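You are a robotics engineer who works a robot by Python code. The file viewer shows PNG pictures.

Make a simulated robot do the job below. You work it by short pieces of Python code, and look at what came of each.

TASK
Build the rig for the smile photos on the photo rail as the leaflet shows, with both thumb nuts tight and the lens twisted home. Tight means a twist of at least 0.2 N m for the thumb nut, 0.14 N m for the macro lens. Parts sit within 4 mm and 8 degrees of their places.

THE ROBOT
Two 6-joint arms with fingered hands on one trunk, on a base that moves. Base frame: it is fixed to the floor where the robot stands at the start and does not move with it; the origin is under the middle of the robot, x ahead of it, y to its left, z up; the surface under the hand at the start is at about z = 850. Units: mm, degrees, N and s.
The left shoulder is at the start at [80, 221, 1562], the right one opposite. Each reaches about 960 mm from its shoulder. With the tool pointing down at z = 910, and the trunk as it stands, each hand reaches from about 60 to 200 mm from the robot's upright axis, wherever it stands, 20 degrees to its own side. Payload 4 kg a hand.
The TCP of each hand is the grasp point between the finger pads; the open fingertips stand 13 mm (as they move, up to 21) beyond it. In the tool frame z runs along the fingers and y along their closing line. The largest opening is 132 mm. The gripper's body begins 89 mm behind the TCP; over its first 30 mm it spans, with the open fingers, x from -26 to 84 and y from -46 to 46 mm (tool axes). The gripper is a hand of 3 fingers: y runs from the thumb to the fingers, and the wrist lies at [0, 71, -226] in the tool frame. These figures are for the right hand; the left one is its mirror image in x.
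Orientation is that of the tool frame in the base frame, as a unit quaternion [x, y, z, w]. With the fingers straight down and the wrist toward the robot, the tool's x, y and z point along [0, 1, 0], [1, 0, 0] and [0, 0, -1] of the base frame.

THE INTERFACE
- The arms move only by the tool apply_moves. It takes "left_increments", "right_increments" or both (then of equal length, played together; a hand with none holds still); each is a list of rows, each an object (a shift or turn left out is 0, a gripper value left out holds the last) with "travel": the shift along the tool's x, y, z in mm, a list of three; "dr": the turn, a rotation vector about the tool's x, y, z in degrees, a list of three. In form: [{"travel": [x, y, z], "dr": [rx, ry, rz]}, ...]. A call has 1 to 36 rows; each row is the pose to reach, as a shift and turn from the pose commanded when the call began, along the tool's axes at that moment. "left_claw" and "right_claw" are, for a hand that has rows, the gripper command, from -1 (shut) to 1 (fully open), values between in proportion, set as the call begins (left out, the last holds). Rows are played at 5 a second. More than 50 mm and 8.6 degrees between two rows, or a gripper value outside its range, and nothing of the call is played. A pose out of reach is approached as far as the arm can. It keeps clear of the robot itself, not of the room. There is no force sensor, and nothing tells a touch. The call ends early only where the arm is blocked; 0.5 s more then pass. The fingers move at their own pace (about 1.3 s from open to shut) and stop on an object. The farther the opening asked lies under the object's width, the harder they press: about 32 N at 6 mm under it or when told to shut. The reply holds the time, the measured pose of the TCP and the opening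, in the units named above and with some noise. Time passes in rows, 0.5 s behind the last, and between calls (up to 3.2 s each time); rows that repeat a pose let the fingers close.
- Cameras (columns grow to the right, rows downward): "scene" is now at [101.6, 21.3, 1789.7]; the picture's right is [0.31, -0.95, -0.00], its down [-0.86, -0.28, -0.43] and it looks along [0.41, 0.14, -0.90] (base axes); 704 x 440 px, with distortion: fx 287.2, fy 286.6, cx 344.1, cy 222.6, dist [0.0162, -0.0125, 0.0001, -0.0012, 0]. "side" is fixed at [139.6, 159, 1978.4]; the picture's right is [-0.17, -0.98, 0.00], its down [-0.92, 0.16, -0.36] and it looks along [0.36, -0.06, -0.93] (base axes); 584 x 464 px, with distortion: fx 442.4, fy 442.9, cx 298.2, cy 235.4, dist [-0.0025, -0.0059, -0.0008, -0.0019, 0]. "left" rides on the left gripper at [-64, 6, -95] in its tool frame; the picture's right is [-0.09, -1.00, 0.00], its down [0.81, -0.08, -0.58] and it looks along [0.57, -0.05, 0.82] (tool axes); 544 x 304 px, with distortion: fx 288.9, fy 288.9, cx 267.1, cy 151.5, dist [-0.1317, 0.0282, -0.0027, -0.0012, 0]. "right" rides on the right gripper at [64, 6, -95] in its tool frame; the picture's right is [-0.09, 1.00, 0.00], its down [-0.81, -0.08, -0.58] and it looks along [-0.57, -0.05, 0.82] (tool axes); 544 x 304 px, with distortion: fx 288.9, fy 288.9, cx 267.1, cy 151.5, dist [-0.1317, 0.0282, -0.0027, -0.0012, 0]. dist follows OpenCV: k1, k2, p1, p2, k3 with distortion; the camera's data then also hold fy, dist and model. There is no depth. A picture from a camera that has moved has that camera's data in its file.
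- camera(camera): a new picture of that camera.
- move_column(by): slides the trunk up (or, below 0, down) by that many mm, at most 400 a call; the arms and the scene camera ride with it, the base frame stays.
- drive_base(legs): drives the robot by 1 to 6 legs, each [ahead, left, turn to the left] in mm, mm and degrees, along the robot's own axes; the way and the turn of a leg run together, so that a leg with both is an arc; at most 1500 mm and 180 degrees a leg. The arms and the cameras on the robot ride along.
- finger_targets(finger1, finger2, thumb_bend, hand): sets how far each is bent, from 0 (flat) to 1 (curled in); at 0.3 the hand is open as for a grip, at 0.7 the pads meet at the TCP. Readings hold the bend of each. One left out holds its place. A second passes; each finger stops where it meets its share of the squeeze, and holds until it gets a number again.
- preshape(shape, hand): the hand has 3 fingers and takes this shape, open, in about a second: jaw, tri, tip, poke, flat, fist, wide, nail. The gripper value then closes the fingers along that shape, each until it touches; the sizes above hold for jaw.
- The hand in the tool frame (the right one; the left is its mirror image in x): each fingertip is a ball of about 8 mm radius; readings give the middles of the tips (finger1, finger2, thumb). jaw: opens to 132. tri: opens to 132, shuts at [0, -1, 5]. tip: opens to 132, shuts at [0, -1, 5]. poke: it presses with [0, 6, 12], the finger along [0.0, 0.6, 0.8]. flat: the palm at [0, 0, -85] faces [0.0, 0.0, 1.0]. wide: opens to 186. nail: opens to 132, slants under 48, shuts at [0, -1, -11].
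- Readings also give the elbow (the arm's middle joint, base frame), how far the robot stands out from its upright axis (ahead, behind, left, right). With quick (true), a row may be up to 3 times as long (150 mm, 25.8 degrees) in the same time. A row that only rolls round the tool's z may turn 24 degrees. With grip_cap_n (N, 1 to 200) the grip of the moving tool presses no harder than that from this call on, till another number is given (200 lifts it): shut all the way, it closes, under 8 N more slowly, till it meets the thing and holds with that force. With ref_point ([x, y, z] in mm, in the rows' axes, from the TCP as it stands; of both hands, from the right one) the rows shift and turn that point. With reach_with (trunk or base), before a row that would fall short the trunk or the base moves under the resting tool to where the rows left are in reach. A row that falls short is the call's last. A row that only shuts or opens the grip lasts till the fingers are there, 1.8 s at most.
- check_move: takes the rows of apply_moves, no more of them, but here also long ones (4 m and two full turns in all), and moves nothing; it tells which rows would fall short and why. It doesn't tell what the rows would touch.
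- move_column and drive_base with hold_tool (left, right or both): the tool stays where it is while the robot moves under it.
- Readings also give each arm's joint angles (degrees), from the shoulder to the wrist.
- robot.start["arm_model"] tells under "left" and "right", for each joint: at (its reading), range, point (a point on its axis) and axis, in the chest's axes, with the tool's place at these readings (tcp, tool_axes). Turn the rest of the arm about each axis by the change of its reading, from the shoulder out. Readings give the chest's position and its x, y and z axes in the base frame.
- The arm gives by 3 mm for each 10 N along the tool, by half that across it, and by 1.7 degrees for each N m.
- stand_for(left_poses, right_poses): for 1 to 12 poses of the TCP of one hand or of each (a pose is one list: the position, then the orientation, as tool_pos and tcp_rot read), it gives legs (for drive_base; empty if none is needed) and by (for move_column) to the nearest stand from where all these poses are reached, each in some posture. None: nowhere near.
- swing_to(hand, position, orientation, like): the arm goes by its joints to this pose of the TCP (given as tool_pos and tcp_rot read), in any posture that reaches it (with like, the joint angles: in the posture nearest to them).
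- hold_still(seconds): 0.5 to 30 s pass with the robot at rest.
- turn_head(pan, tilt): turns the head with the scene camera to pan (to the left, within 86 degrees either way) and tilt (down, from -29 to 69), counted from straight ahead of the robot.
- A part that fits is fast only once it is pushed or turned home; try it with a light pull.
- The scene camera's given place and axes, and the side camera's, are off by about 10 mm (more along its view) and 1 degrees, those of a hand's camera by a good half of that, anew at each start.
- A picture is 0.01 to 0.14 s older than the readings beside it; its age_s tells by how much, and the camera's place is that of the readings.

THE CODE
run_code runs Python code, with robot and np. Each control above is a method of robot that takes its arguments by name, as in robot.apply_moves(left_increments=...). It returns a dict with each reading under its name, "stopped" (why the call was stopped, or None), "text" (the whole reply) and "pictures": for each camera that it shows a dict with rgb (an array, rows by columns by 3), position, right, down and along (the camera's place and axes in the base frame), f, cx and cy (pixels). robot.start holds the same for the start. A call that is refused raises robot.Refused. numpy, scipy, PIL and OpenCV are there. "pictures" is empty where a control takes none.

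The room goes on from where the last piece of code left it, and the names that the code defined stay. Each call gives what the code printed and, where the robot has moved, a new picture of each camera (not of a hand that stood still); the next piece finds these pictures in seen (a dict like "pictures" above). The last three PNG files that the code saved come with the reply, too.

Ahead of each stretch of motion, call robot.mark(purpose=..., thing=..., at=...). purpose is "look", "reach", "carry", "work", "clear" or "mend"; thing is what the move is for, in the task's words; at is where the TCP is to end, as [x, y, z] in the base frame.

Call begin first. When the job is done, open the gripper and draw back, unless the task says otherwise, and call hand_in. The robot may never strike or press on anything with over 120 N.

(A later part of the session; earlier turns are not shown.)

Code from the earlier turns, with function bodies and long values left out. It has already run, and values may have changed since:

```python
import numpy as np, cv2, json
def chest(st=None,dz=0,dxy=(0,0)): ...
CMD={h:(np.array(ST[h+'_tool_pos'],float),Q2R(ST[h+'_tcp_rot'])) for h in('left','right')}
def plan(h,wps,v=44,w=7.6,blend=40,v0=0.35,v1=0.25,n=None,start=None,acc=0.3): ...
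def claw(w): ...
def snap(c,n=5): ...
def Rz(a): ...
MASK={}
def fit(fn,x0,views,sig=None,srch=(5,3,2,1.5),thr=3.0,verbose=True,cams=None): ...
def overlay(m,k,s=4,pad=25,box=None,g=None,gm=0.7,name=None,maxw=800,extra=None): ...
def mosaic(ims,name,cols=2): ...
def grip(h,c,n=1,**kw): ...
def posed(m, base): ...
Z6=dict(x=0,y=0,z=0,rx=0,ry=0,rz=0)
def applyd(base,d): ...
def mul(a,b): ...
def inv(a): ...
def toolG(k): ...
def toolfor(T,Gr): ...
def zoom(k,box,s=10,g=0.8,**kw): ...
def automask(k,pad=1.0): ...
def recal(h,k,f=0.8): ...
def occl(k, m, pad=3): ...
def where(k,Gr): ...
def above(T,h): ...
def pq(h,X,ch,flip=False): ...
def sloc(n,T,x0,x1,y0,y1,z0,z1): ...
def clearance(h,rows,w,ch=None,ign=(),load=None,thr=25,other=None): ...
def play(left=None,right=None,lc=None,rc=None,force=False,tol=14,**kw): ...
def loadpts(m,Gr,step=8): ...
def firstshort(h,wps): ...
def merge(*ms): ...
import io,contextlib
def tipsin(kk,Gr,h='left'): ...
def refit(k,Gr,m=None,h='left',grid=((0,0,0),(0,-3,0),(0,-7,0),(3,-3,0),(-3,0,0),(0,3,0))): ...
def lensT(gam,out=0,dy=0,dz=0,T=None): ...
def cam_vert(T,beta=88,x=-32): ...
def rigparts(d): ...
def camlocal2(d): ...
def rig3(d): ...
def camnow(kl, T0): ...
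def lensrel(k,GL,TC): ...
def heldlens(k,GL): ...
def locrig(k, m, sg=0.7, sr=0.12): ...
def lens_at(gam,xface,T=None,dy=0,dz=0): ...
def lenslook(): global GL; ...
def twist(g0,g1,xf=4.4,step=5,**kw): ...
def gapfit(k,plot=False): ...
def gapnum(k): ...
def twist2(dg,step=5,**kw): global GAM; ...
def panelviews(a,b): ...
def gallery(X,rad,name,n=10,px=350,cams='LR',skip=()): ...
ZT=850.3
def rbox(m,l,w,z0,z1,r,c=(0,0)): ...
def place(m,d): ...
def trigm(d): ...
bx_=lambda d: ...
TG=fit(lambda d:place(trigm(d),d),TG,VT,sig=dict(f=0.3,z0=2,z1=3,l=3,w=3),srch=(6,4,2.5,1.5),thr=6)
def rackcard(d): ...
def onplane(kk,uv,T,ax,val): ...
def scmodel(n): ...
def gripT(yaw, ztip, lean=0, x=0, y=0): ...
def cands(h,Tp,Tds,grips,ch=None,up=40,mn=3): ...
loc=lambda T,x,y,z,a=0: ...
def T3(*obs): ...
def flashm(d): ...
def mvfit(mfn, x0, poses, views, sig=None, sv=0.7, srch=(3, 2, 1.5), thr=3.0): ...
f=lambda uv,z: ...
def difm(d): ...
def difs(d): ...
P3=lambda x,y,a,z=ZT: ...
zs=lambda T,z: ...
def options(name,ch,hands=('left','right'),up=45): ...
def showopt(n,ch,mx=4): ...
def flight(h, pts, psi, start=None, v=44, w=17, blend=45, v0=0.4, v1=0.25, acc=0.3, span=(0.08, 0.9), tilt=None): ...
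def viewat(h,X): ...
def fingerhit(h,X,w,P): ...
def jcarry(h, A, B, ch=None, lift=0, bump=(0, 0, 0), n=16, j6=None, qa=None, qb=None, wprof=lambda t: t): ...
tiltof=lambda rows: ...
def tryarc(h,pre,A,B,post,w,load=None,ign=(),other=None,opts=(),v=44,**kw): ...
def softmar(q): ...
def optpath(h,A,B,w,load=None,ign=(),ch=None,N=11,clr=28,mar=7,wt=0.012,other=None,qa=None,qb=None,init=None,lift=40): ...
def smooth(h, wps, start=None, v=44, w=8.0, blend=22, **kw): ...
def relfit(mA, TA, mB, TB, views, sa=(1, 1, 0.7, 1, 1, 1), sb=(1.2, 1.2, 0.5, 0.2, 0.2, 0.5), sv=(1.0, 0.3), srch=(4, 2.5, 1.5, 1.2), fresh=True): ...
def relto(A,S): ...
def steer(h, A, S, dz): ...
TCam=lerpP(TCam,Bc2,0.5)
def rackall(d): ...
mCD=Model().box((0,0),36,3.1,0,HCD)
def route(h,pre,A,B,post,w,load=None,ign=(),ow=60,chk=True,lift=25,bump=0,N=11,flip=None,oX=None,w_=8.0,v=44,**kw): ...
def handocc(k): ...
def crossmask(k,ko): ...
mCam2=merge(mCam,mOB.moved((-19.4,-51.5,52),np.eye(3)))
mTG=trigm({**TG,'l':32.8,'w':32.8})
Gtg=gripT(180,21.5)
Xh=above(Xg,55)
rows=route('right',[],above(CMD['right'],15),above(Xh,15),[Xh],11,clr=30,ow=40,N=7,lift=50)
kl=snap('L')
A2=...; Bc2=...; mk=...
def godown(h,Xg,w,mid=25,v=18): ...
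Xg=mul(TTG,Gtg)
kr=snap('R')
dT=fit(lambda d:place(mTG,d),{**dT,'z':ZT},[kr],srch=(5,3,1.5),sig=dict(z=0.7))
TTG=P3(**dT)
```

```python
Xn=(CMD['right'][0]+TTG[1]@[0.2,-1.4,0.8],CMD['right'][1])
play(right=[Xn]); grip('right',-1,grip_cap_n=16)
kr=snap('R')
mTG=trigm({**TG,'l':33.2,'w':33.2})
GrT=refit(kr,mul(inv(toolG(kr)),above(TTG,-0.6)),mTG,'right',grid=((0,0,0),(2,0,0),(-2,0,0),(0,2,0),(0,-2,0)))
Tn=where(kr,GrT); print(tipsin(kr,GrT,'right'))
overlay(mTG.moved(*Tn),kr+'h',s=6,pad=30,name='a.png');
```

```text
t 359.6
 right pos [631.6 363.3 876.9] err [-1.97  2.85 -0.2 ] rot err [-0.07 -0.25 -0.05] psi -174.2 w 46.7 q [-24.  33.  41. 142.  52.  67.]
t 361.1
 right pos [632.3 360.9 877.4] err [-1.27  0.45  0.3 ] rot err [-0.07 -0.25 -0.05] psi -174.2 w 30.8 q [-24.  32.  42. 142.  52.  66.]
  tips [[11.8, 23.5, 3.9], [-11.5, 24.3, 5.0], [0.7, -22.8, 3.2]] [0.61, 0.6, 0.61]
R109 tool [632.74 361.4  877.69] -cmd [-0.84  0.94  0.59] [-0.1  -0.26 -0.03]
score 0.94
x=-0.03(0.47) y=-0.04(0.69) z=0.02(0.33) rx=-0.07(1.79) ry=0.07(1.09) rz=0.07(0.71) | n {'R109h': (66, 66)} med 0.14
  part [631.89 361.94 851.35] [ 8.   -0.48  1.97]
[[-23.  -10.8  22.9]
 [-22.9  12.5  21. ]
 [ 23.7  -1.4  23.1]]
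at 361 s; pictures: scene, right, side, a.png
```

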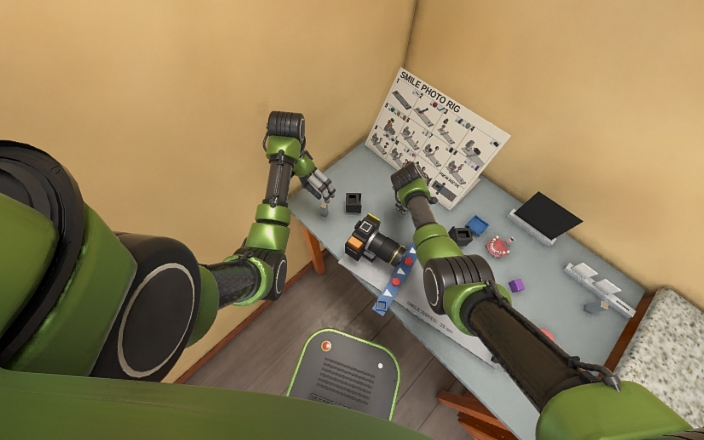

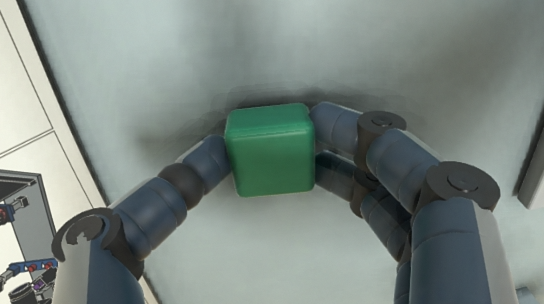

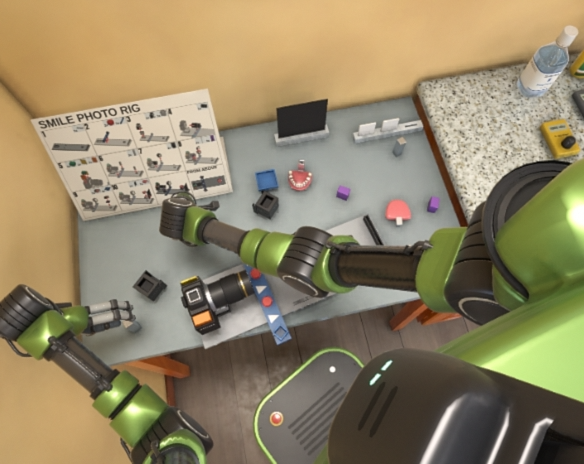

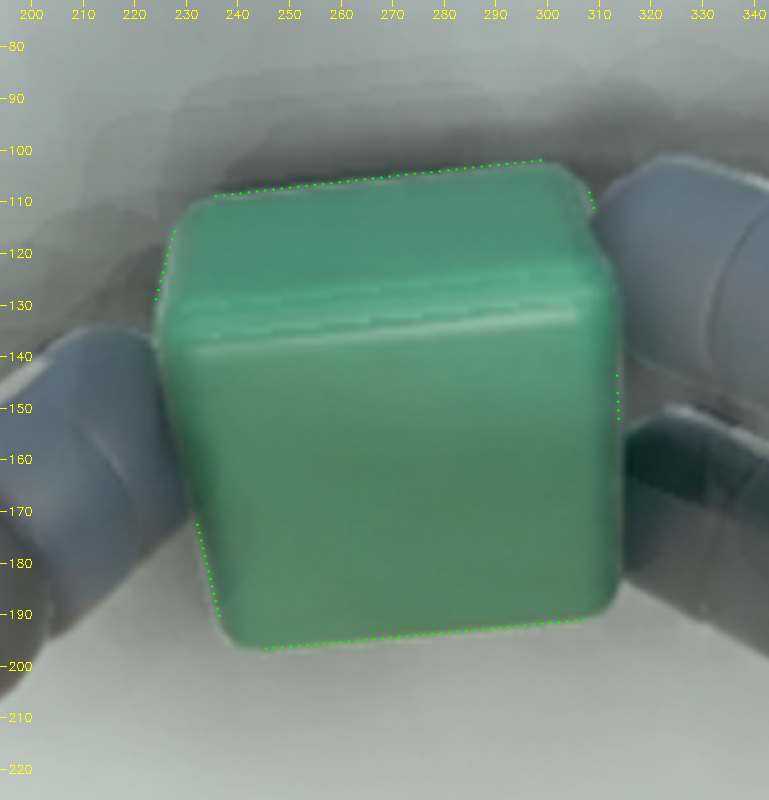

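```python
GrT=mul(inv(toolG(kr)),(Tn[0],Rz(8.0)))
TSt=loc(TCam,-19.2,0,105,90)
B=toolfor(above(TSt,8.3+12),GrT); print(B[0],pq('right',B,chest(),True))
rows=route('right',[],above(CMD['right'],25),above(B,15),[B],31,loadpts(mTG,GrT),('trigger',),clr=30,ow=40,N=7,lift=50)
assert firstshort('right',rows)[0] is None
robot.mark(purpose='carry',thing='green trigger',at=toolfor(TSt,GrT)[0].round().tolist())
play(right=rows)
kr=snap('R'); kl=snap('L'); automask(kr,0.3); automask(kl,0.3); crossmask(kl,kr)
Tn=where(kr,GrT)
mCam3=merge(mCam2,mCD.moved((-19.4,42.05,64),np.eye(3)))
mosaic([overlay(mCam3.moved(*TCam),kr,s=4,box=(170,0,390,230),maxw=900,extra=mTG.moved(*Tn)),overlay(mCam3.moved(*TCam),kl,s=6,box=(0,0,140,120),maxw=850,extra=mTG.moved(*Tn))],'a.png')
```

```text
[ 405.59  350.14 1069.39] [-46, 13, 104, 144, 96, 54] m18
  right 11 rows, min margin 17 at 4, max dq 10, end [-46.  13. 104. 144.  96.  54.]
  tilt 0 [[634, 360, 890], [576, 365, 968], [491, 361, 1061], [406, 350, 1080]]
  right clear: shoe 12 (load@10), table 13 (load@0), hump 20 (load@10), eye 28 (load@10), card 29 (tip@5), ARM 97 (wrist/elbow@10)
   (None, '')
t 363.8
 right pos [ 402.4  352.1 1070.7] err [-3.19  1.96  1.31] rot err [ 0.13 -0.17 -0.12] psi -169.0 w 30.9 q [-47.  13. 105. 144.  97.  55.]
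R110 tool [ 403.19  352.37 1070.26] -cmd [-2.4   2.23  0.87] [ 0.08 -0.11 -0.07]
L53 tool [ 384.55  510.55 1019.28] -cmd [-0.45  1.45  0.18] [-0.08  0.03 -0.02]
  part [ 402.22  352.85 1043.93] [13.31  0.16  0.07]
at 364 s; pictures: scene, right, side, a.png
```

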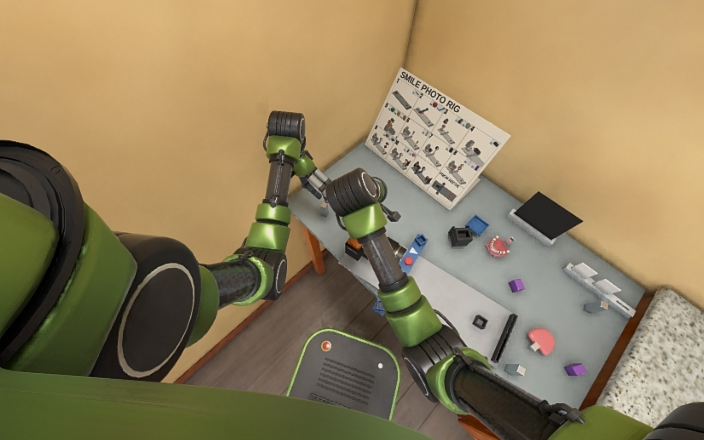

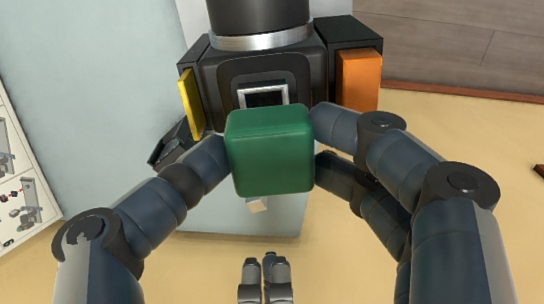

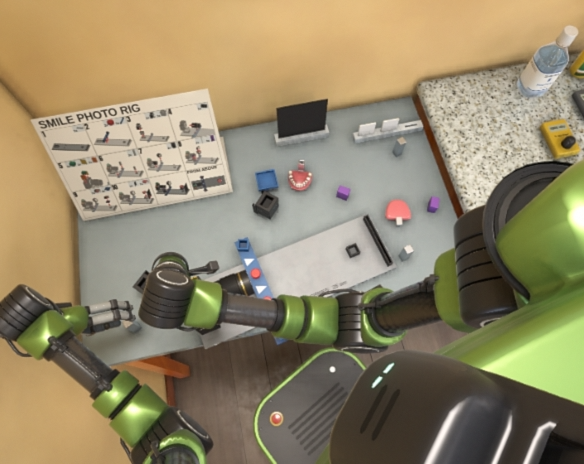

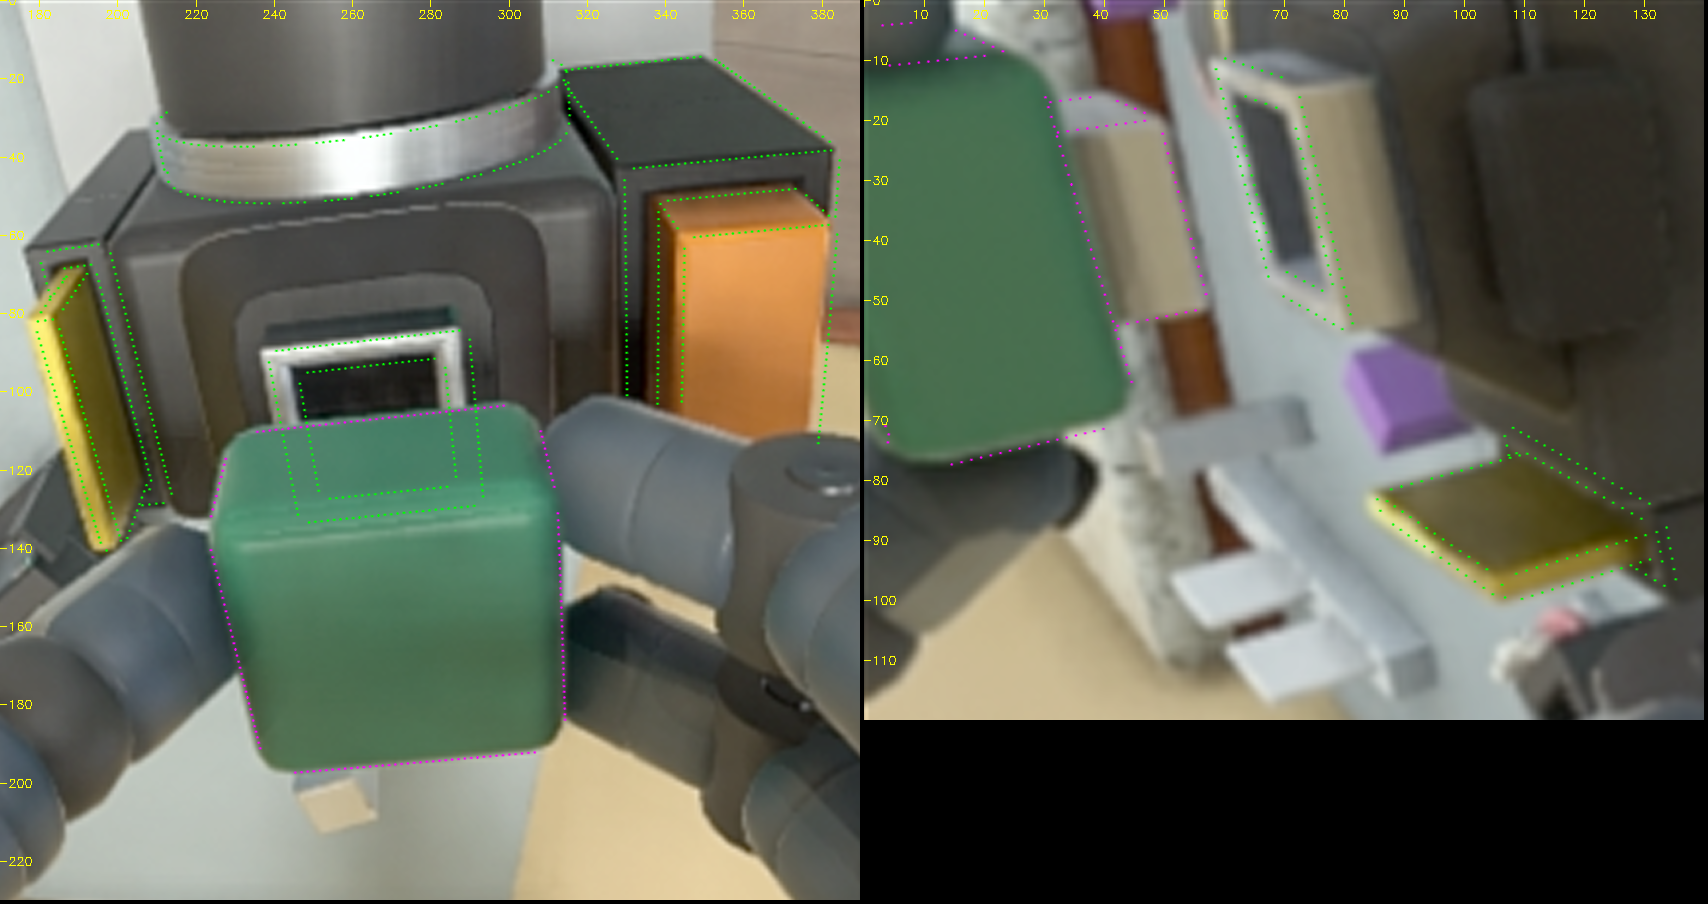

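```python
def prefit(m,T,k,sg=2.,srch=(7,5,3,1.5)):
    with contextlib.redirect_stdout(io.StringIO()): dd=fit(posed(m,T),Z6,[k],sig=dict(x=sg,y=sg,z=1.5,rx=.3,ry=.3,rz=.6),srch=srch)
    return applyd(T,dd)
mCam3.seg+= [(np.array([-19.2+i*12.6,j*12.6,105.]),np.array([-19.2+i*12.6,j*12.6,113.2])) for i in(-1,1) for j in(-1,1)]
msk=MASK[kr].copy(); occl(kr,mTG.moved(*Tn)); B0=prefit(mCam3,TCam,kr); MASK[kr]=msk
A,Bc,mk=relfit(mTG,Tn,mCam3,B0,[kr,kl],sa=(1,1,1,1.5,1.5,1.),sb=(1.2,1.2,0.8,0.3,0.3,0.5),sv=(1.5,0.4),fresh=False); S_=loc(Bc,-19.2,0,105,90); relto(A,S_)
mosaic([overlay(mk(kr),kr,s=4,box=(170,0,390,230),maxw=900),overlay(mk(kl),kl,s=7,box=(0,0,120,100),maxw=850)],'a.png')
```

```text
ax=0.63(0.24) bx=0.35(0.20) ay=-0.14(0.37) by=0.04(0.19) az=0.02(0.22) bz=0.38(0.16) arx=0.54(0.90) brx=0.13(0.12) ary=-0.88(0.61) bry=-0.21(0.14) arz=-0.80(0.49) brz=-0.09(0.10) | n {'R110': (503, 506), 'L53': (194, 200)} med 0.31
  part in place frame [-2.22  3.38 21.17] [-0.58 -0.76  0.13]
at 364 s; pictures: a.png
```

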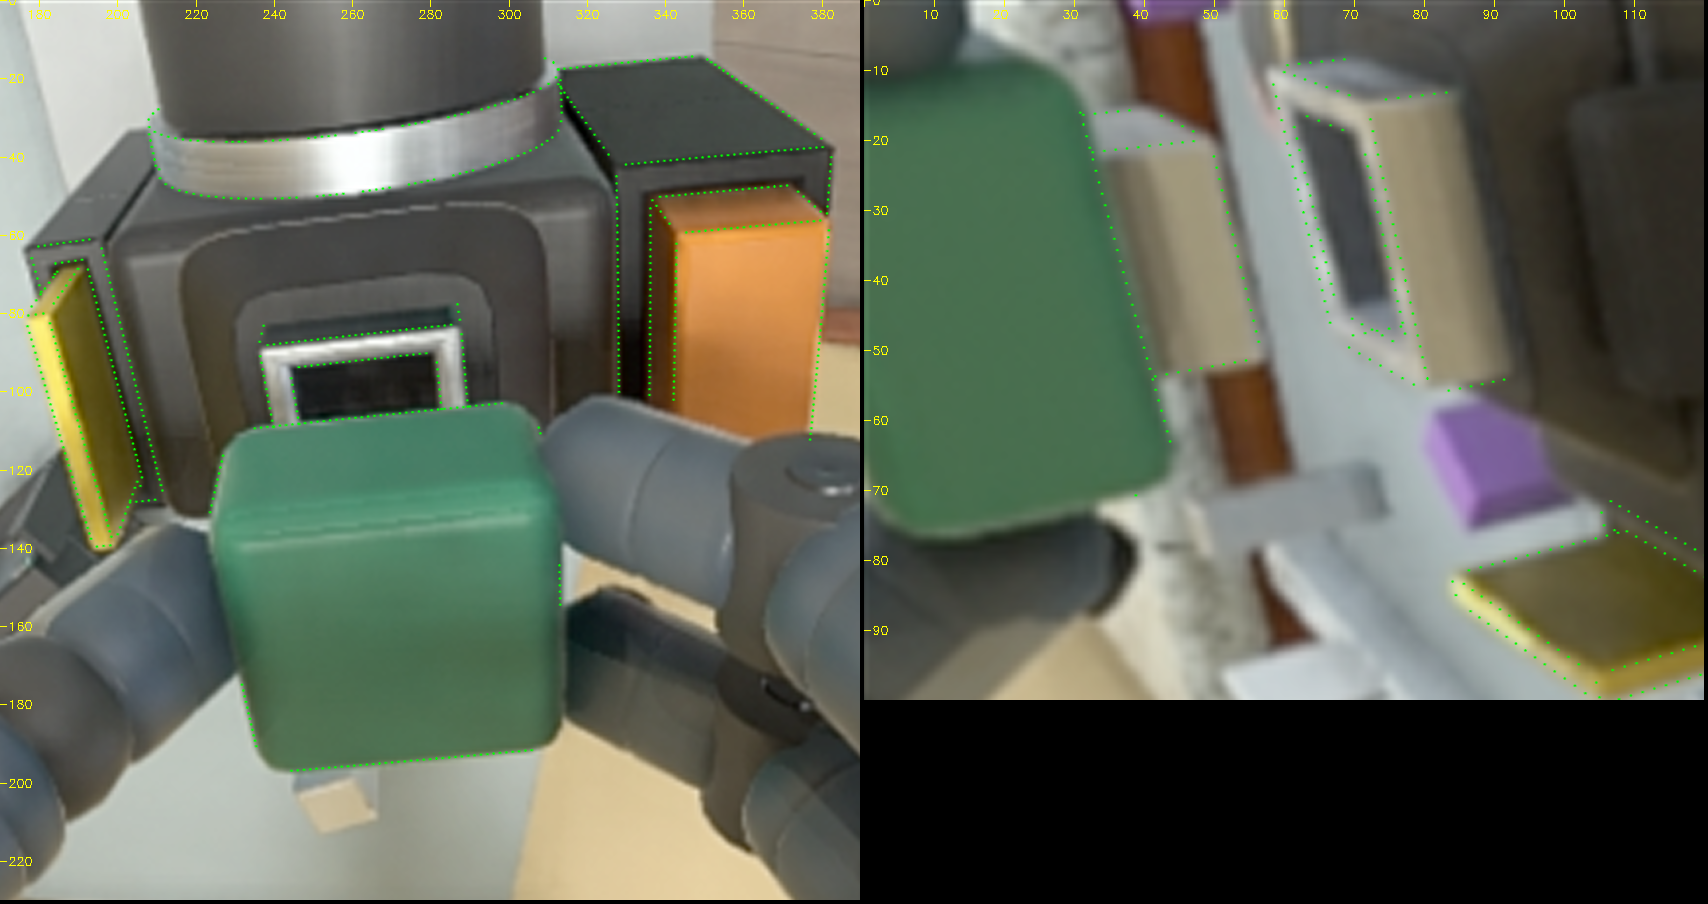

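```python
GrT=mul(inv(toolG(kr)),A)
Xa=steer('right',A,S_,8.3+8); X=steer('right',A,S_,8.3+2.2)
play(right=plan('right',[Xa,X],v=6,w=2,v0=0.6,v1=0.5,blend=3))
kr=snap('R'); kl=snap('L'); automask(kr,0.3); automask(kl,0.3); crossmask(kl,kr)
A,Bc,mk=relfit(mTG,mul(toolG(kr),GrT),mCam3,Bc,[kr,kl],sa=(.3,.3,.3,.6,.6,.5),sb=(1.2,1.2,0.8,0.3,0.3,0.4),sv=(1.5,0.4),fresh=False); S_=loc(Bc,-19.2,0,105,90); relto(A,S_)
mosaic([overlay(mk(kr),kr,s=4,box=(170,0,390,230),maxw=900),overlay(mk(kl),kl,s=7,box=(0,0,120,100),maxw=850)],'a.png')
```

```text
t 364.9
 right pos [ 406.3  348.8 1060.2] err [-2.56  1.18  1.52] rot err [0.01 0.06 0.03] psi -168.2 w 31.1 q [-46.  12. 104. 145.  96.  54.]
R111 tool [ 406.33  349.31 1059.97] -cmd [-2.52  1.69  1.29] [ 0.06  0.13 -0.02]
L54 tool [ 384.17  510.51 1019.39] -cmd [-0.83  1.41  0.29] [-0.08  0.01 -0.02]
ax=0.13(0.15) bx=-0.42(0.22) ay=0.21(0.17) by=0.23(0.19) az=0.13(0.16) bz=0.61(0.15) arx=-0.00(0.39) brx=-0.11(0.12) ary=0.25(0.36) bry=-0.19(0.16) arz=-0.18(0.36) brz=-0.07(0.10) | n {'R111': (446, 447), 'L54': (201, 206)} med 0.29
  part in place frame [ 0.51 -0.86 10.48] [-0.07  0.63  0.24]
at 365 s; pictures: scene, right, side, a.png
```

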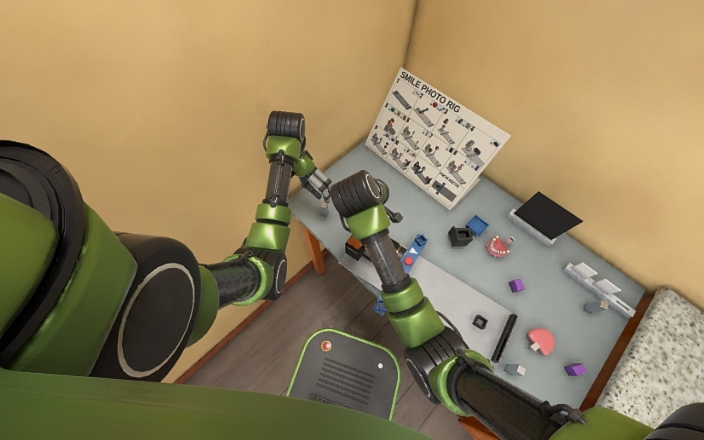

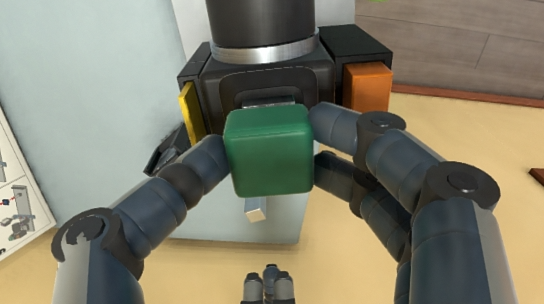

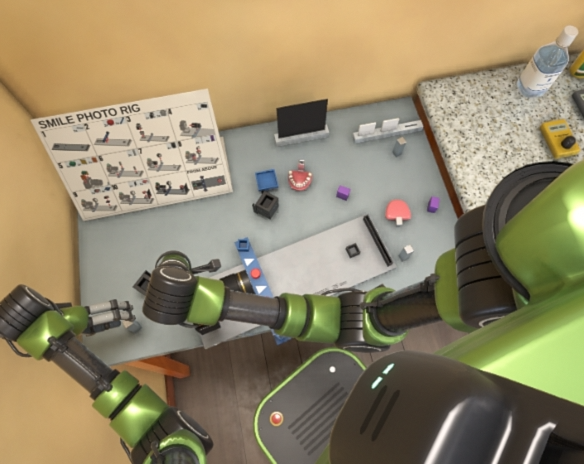

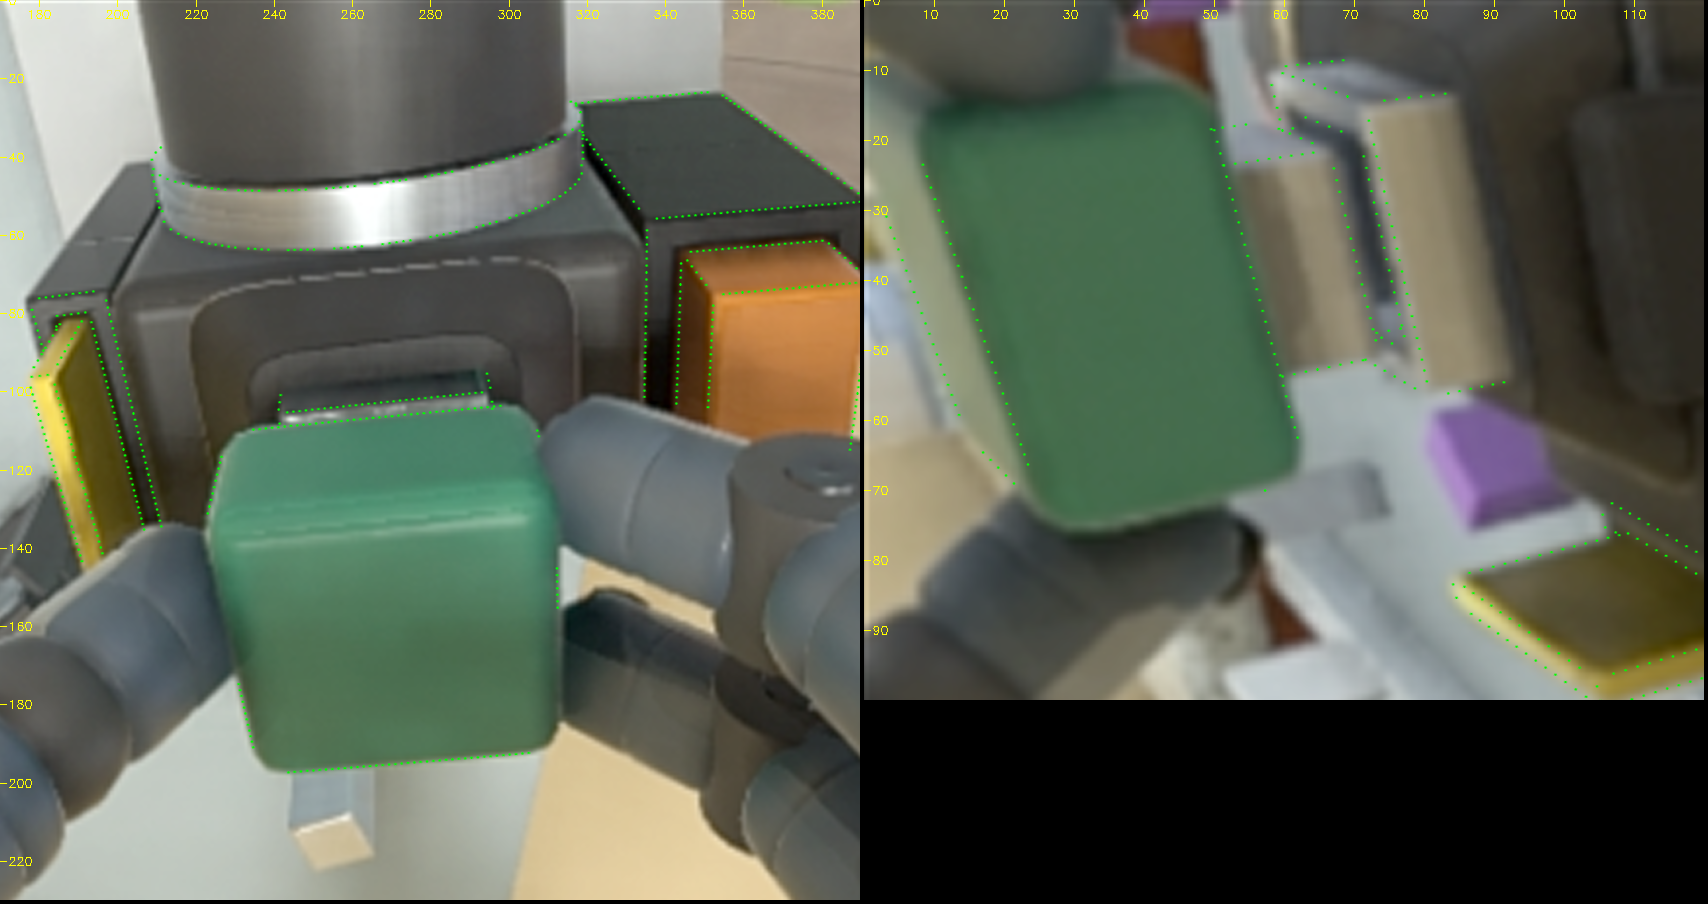

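```python
GrT=mul(inv(toolG(kr)),A); e0=toolG(kr)[0]-CMD['right'][0]
Xa=steer('right',A,S_,9.8); Xb=steer('right',A,S_,-2.0)
play(right=[Xa]+plan('right',[Xb],start=Xa,v=4,v0=0.6,v1=0.6))
kr=snap('R'); kl=snap('L'); automask(kr,0.3); automask(kl,0.3); crossmask(kl,kr); print('give',toolG(kr)[0]-CMD['right'][0]-e0)
A,Bc,mk=relfit(mTG,mul(toolG(kr),GrT),mCam3,Bc,[kr,kl],sa=(.6,.6,.6,1,1,.7),sb=(1.2,1.2,0.8,0.3,0.3,0.4),sv=(1.5,0.4),fresh=False); S_=loc(Bc,-19.2,0,105,90); relto(A,S_)
mosaic([overlay(mk(kr),kr,s=4,box=(170,0,390,230),maxw=900),overlay(mk(kl),kl,s=7,box=(0,0,120,100),maxw=850)],'a.png')
```

```text
t 366.1
 right pos [ 405.9  348.6 1050.1] err [-2.01  0.19  3.86] rot err [ 0.26  0.01 -0.2 ] psi -168.4 w 31.3 q [-47.  12. 103. 144.  94.  56.]
R112 tool [ 406.04  349.03 1049.62] -cmd [-1.87  0.62  3.38] [ 0.21 -0.02 -0.12]
L55 tool [ 384.03  510.32 1019.64] -cmd [-0.97  1.22  0.54] [-0.03 -0.02 -0.  ]
give [ 0.65 -1.07  2.09]
ax=-0.01(0.20) bx=0.55(0.22) ay=-0.20(0.20) by=-1.16(0.19) az=0.72(0.17) bz=-1.11(0.15) arx=0.49(0.44) brx=0.04(0.12) ary=0.37(0.44) bry=-0.02(0.16) arz=-0.17(0.40) brz=-0.06(0.09) | n {'R112': (426, 431), 'L55': (180, 193)} med 0.23
  part in place frame [ 0.2  -0.02  1.95] [-0.22  0.1   0.64]
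at 366 s; pictures: scene, right, side, a.png
```

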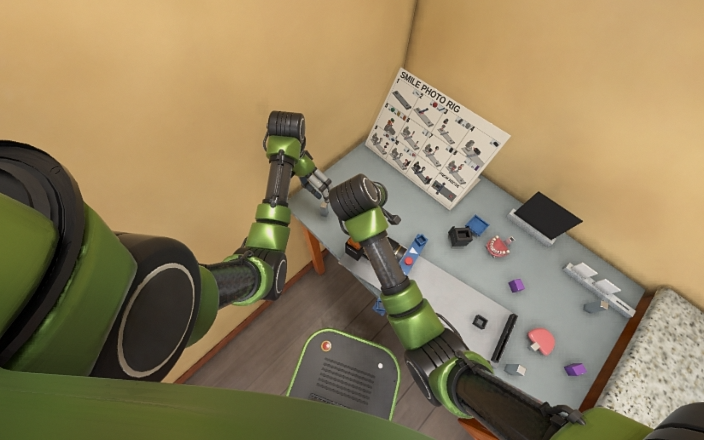

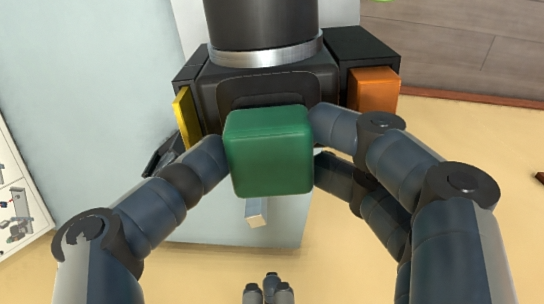

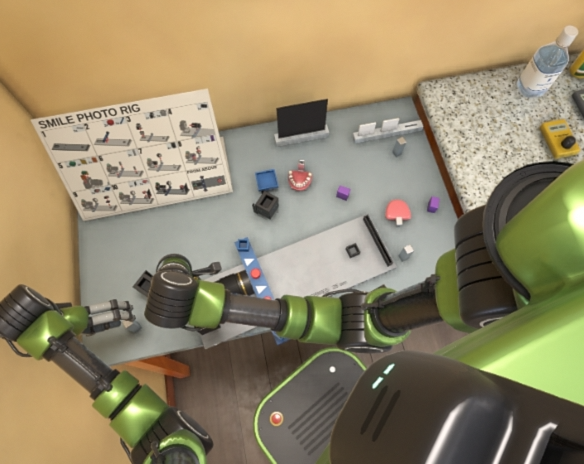

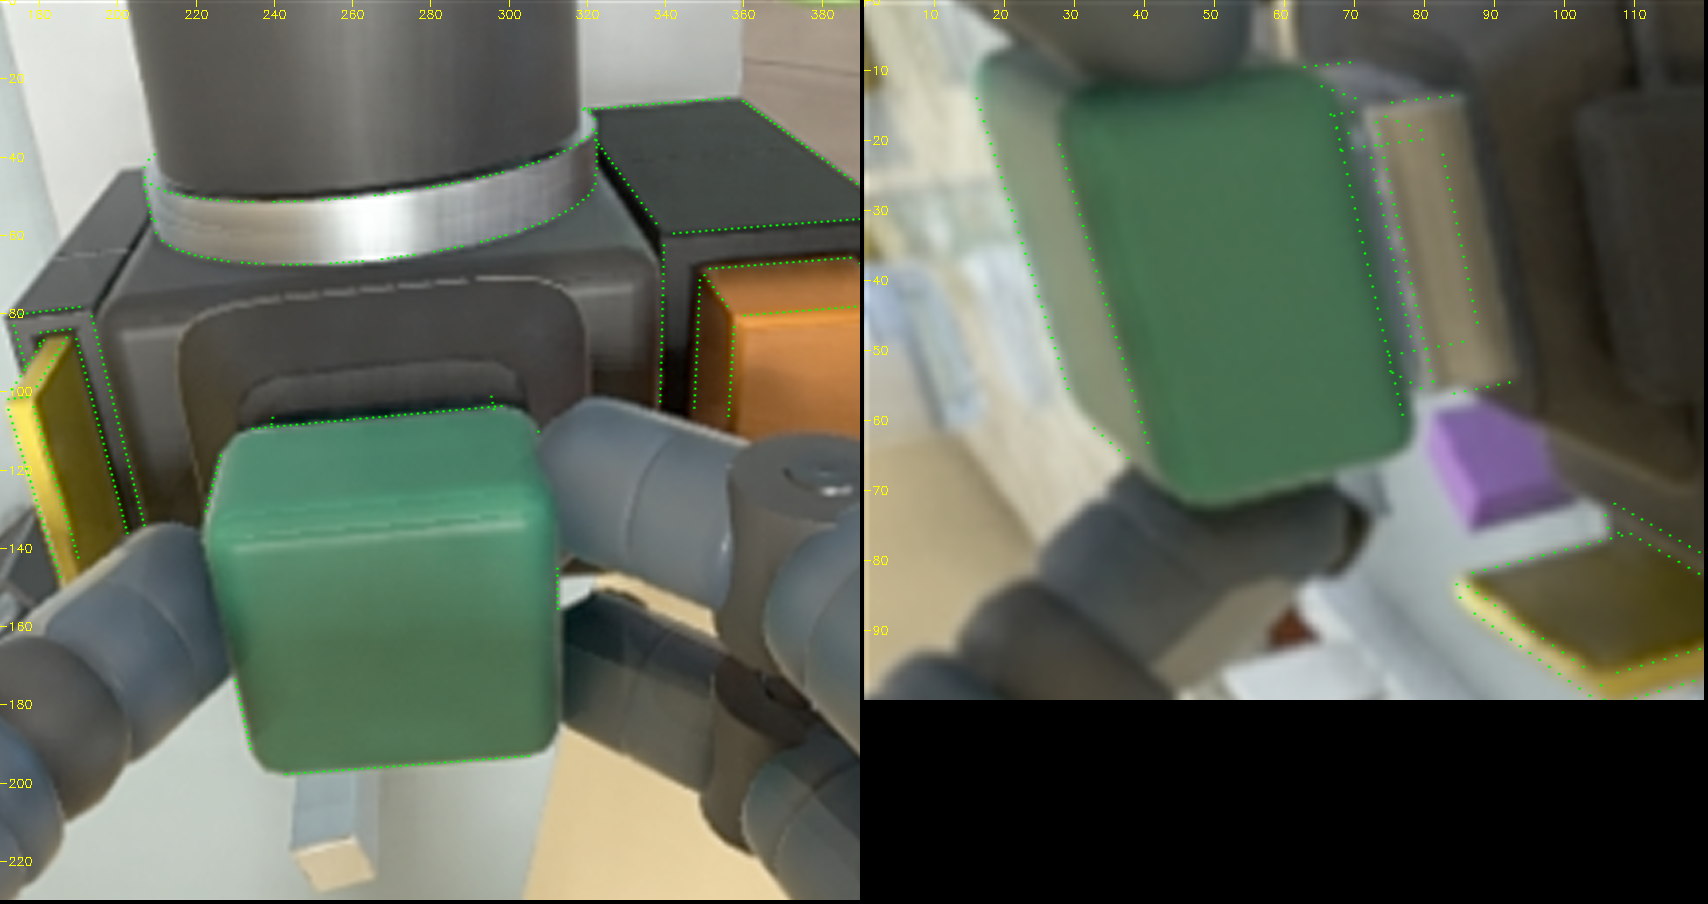

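```python
T98=prefit(mCam2,TCam,'R98',srch=(4,2.5,1.5))
im=zoom('R98',(200,0,320,100),9,g=0.45)
print([onplane('R98',(260,v),T98,1,-9.25) for v in(62,63,64,65,66,77,78)])
T96=prefit(mCam2,TCam,'R96',srch=(4,2.5,1.5))
print([onplane('R96',(260,v),T96,1,-9.25) for v in(30,31,32,33,40)])
mosaic([im,zoom('R96',(215,0,305,60),8,g=0.45)],'a.png')
```

```text
[array([-19.3,  -9.2, 104.4]), array([-19.2,  -9.2, 105. ]), array([-19.2,  -9.2, 105.6]), array([-19.2,  -9.2, 106.2]), array([-19.2,  -9.2, 106.8]), array([-19.2,  -9.2, 113. ]), array([-19.2,  -9.2, 113.5])]
[array([-19.7,  -9.2, 105.1]), array([-19.7,  -9.3, 106. ]), array([-19.7,  -9.2, 106.9]), array([-19.7,  -9.2, 107.7]), array([-19.6,  -9.2, 113.4])]
at 366 s; pictures: a.png
```

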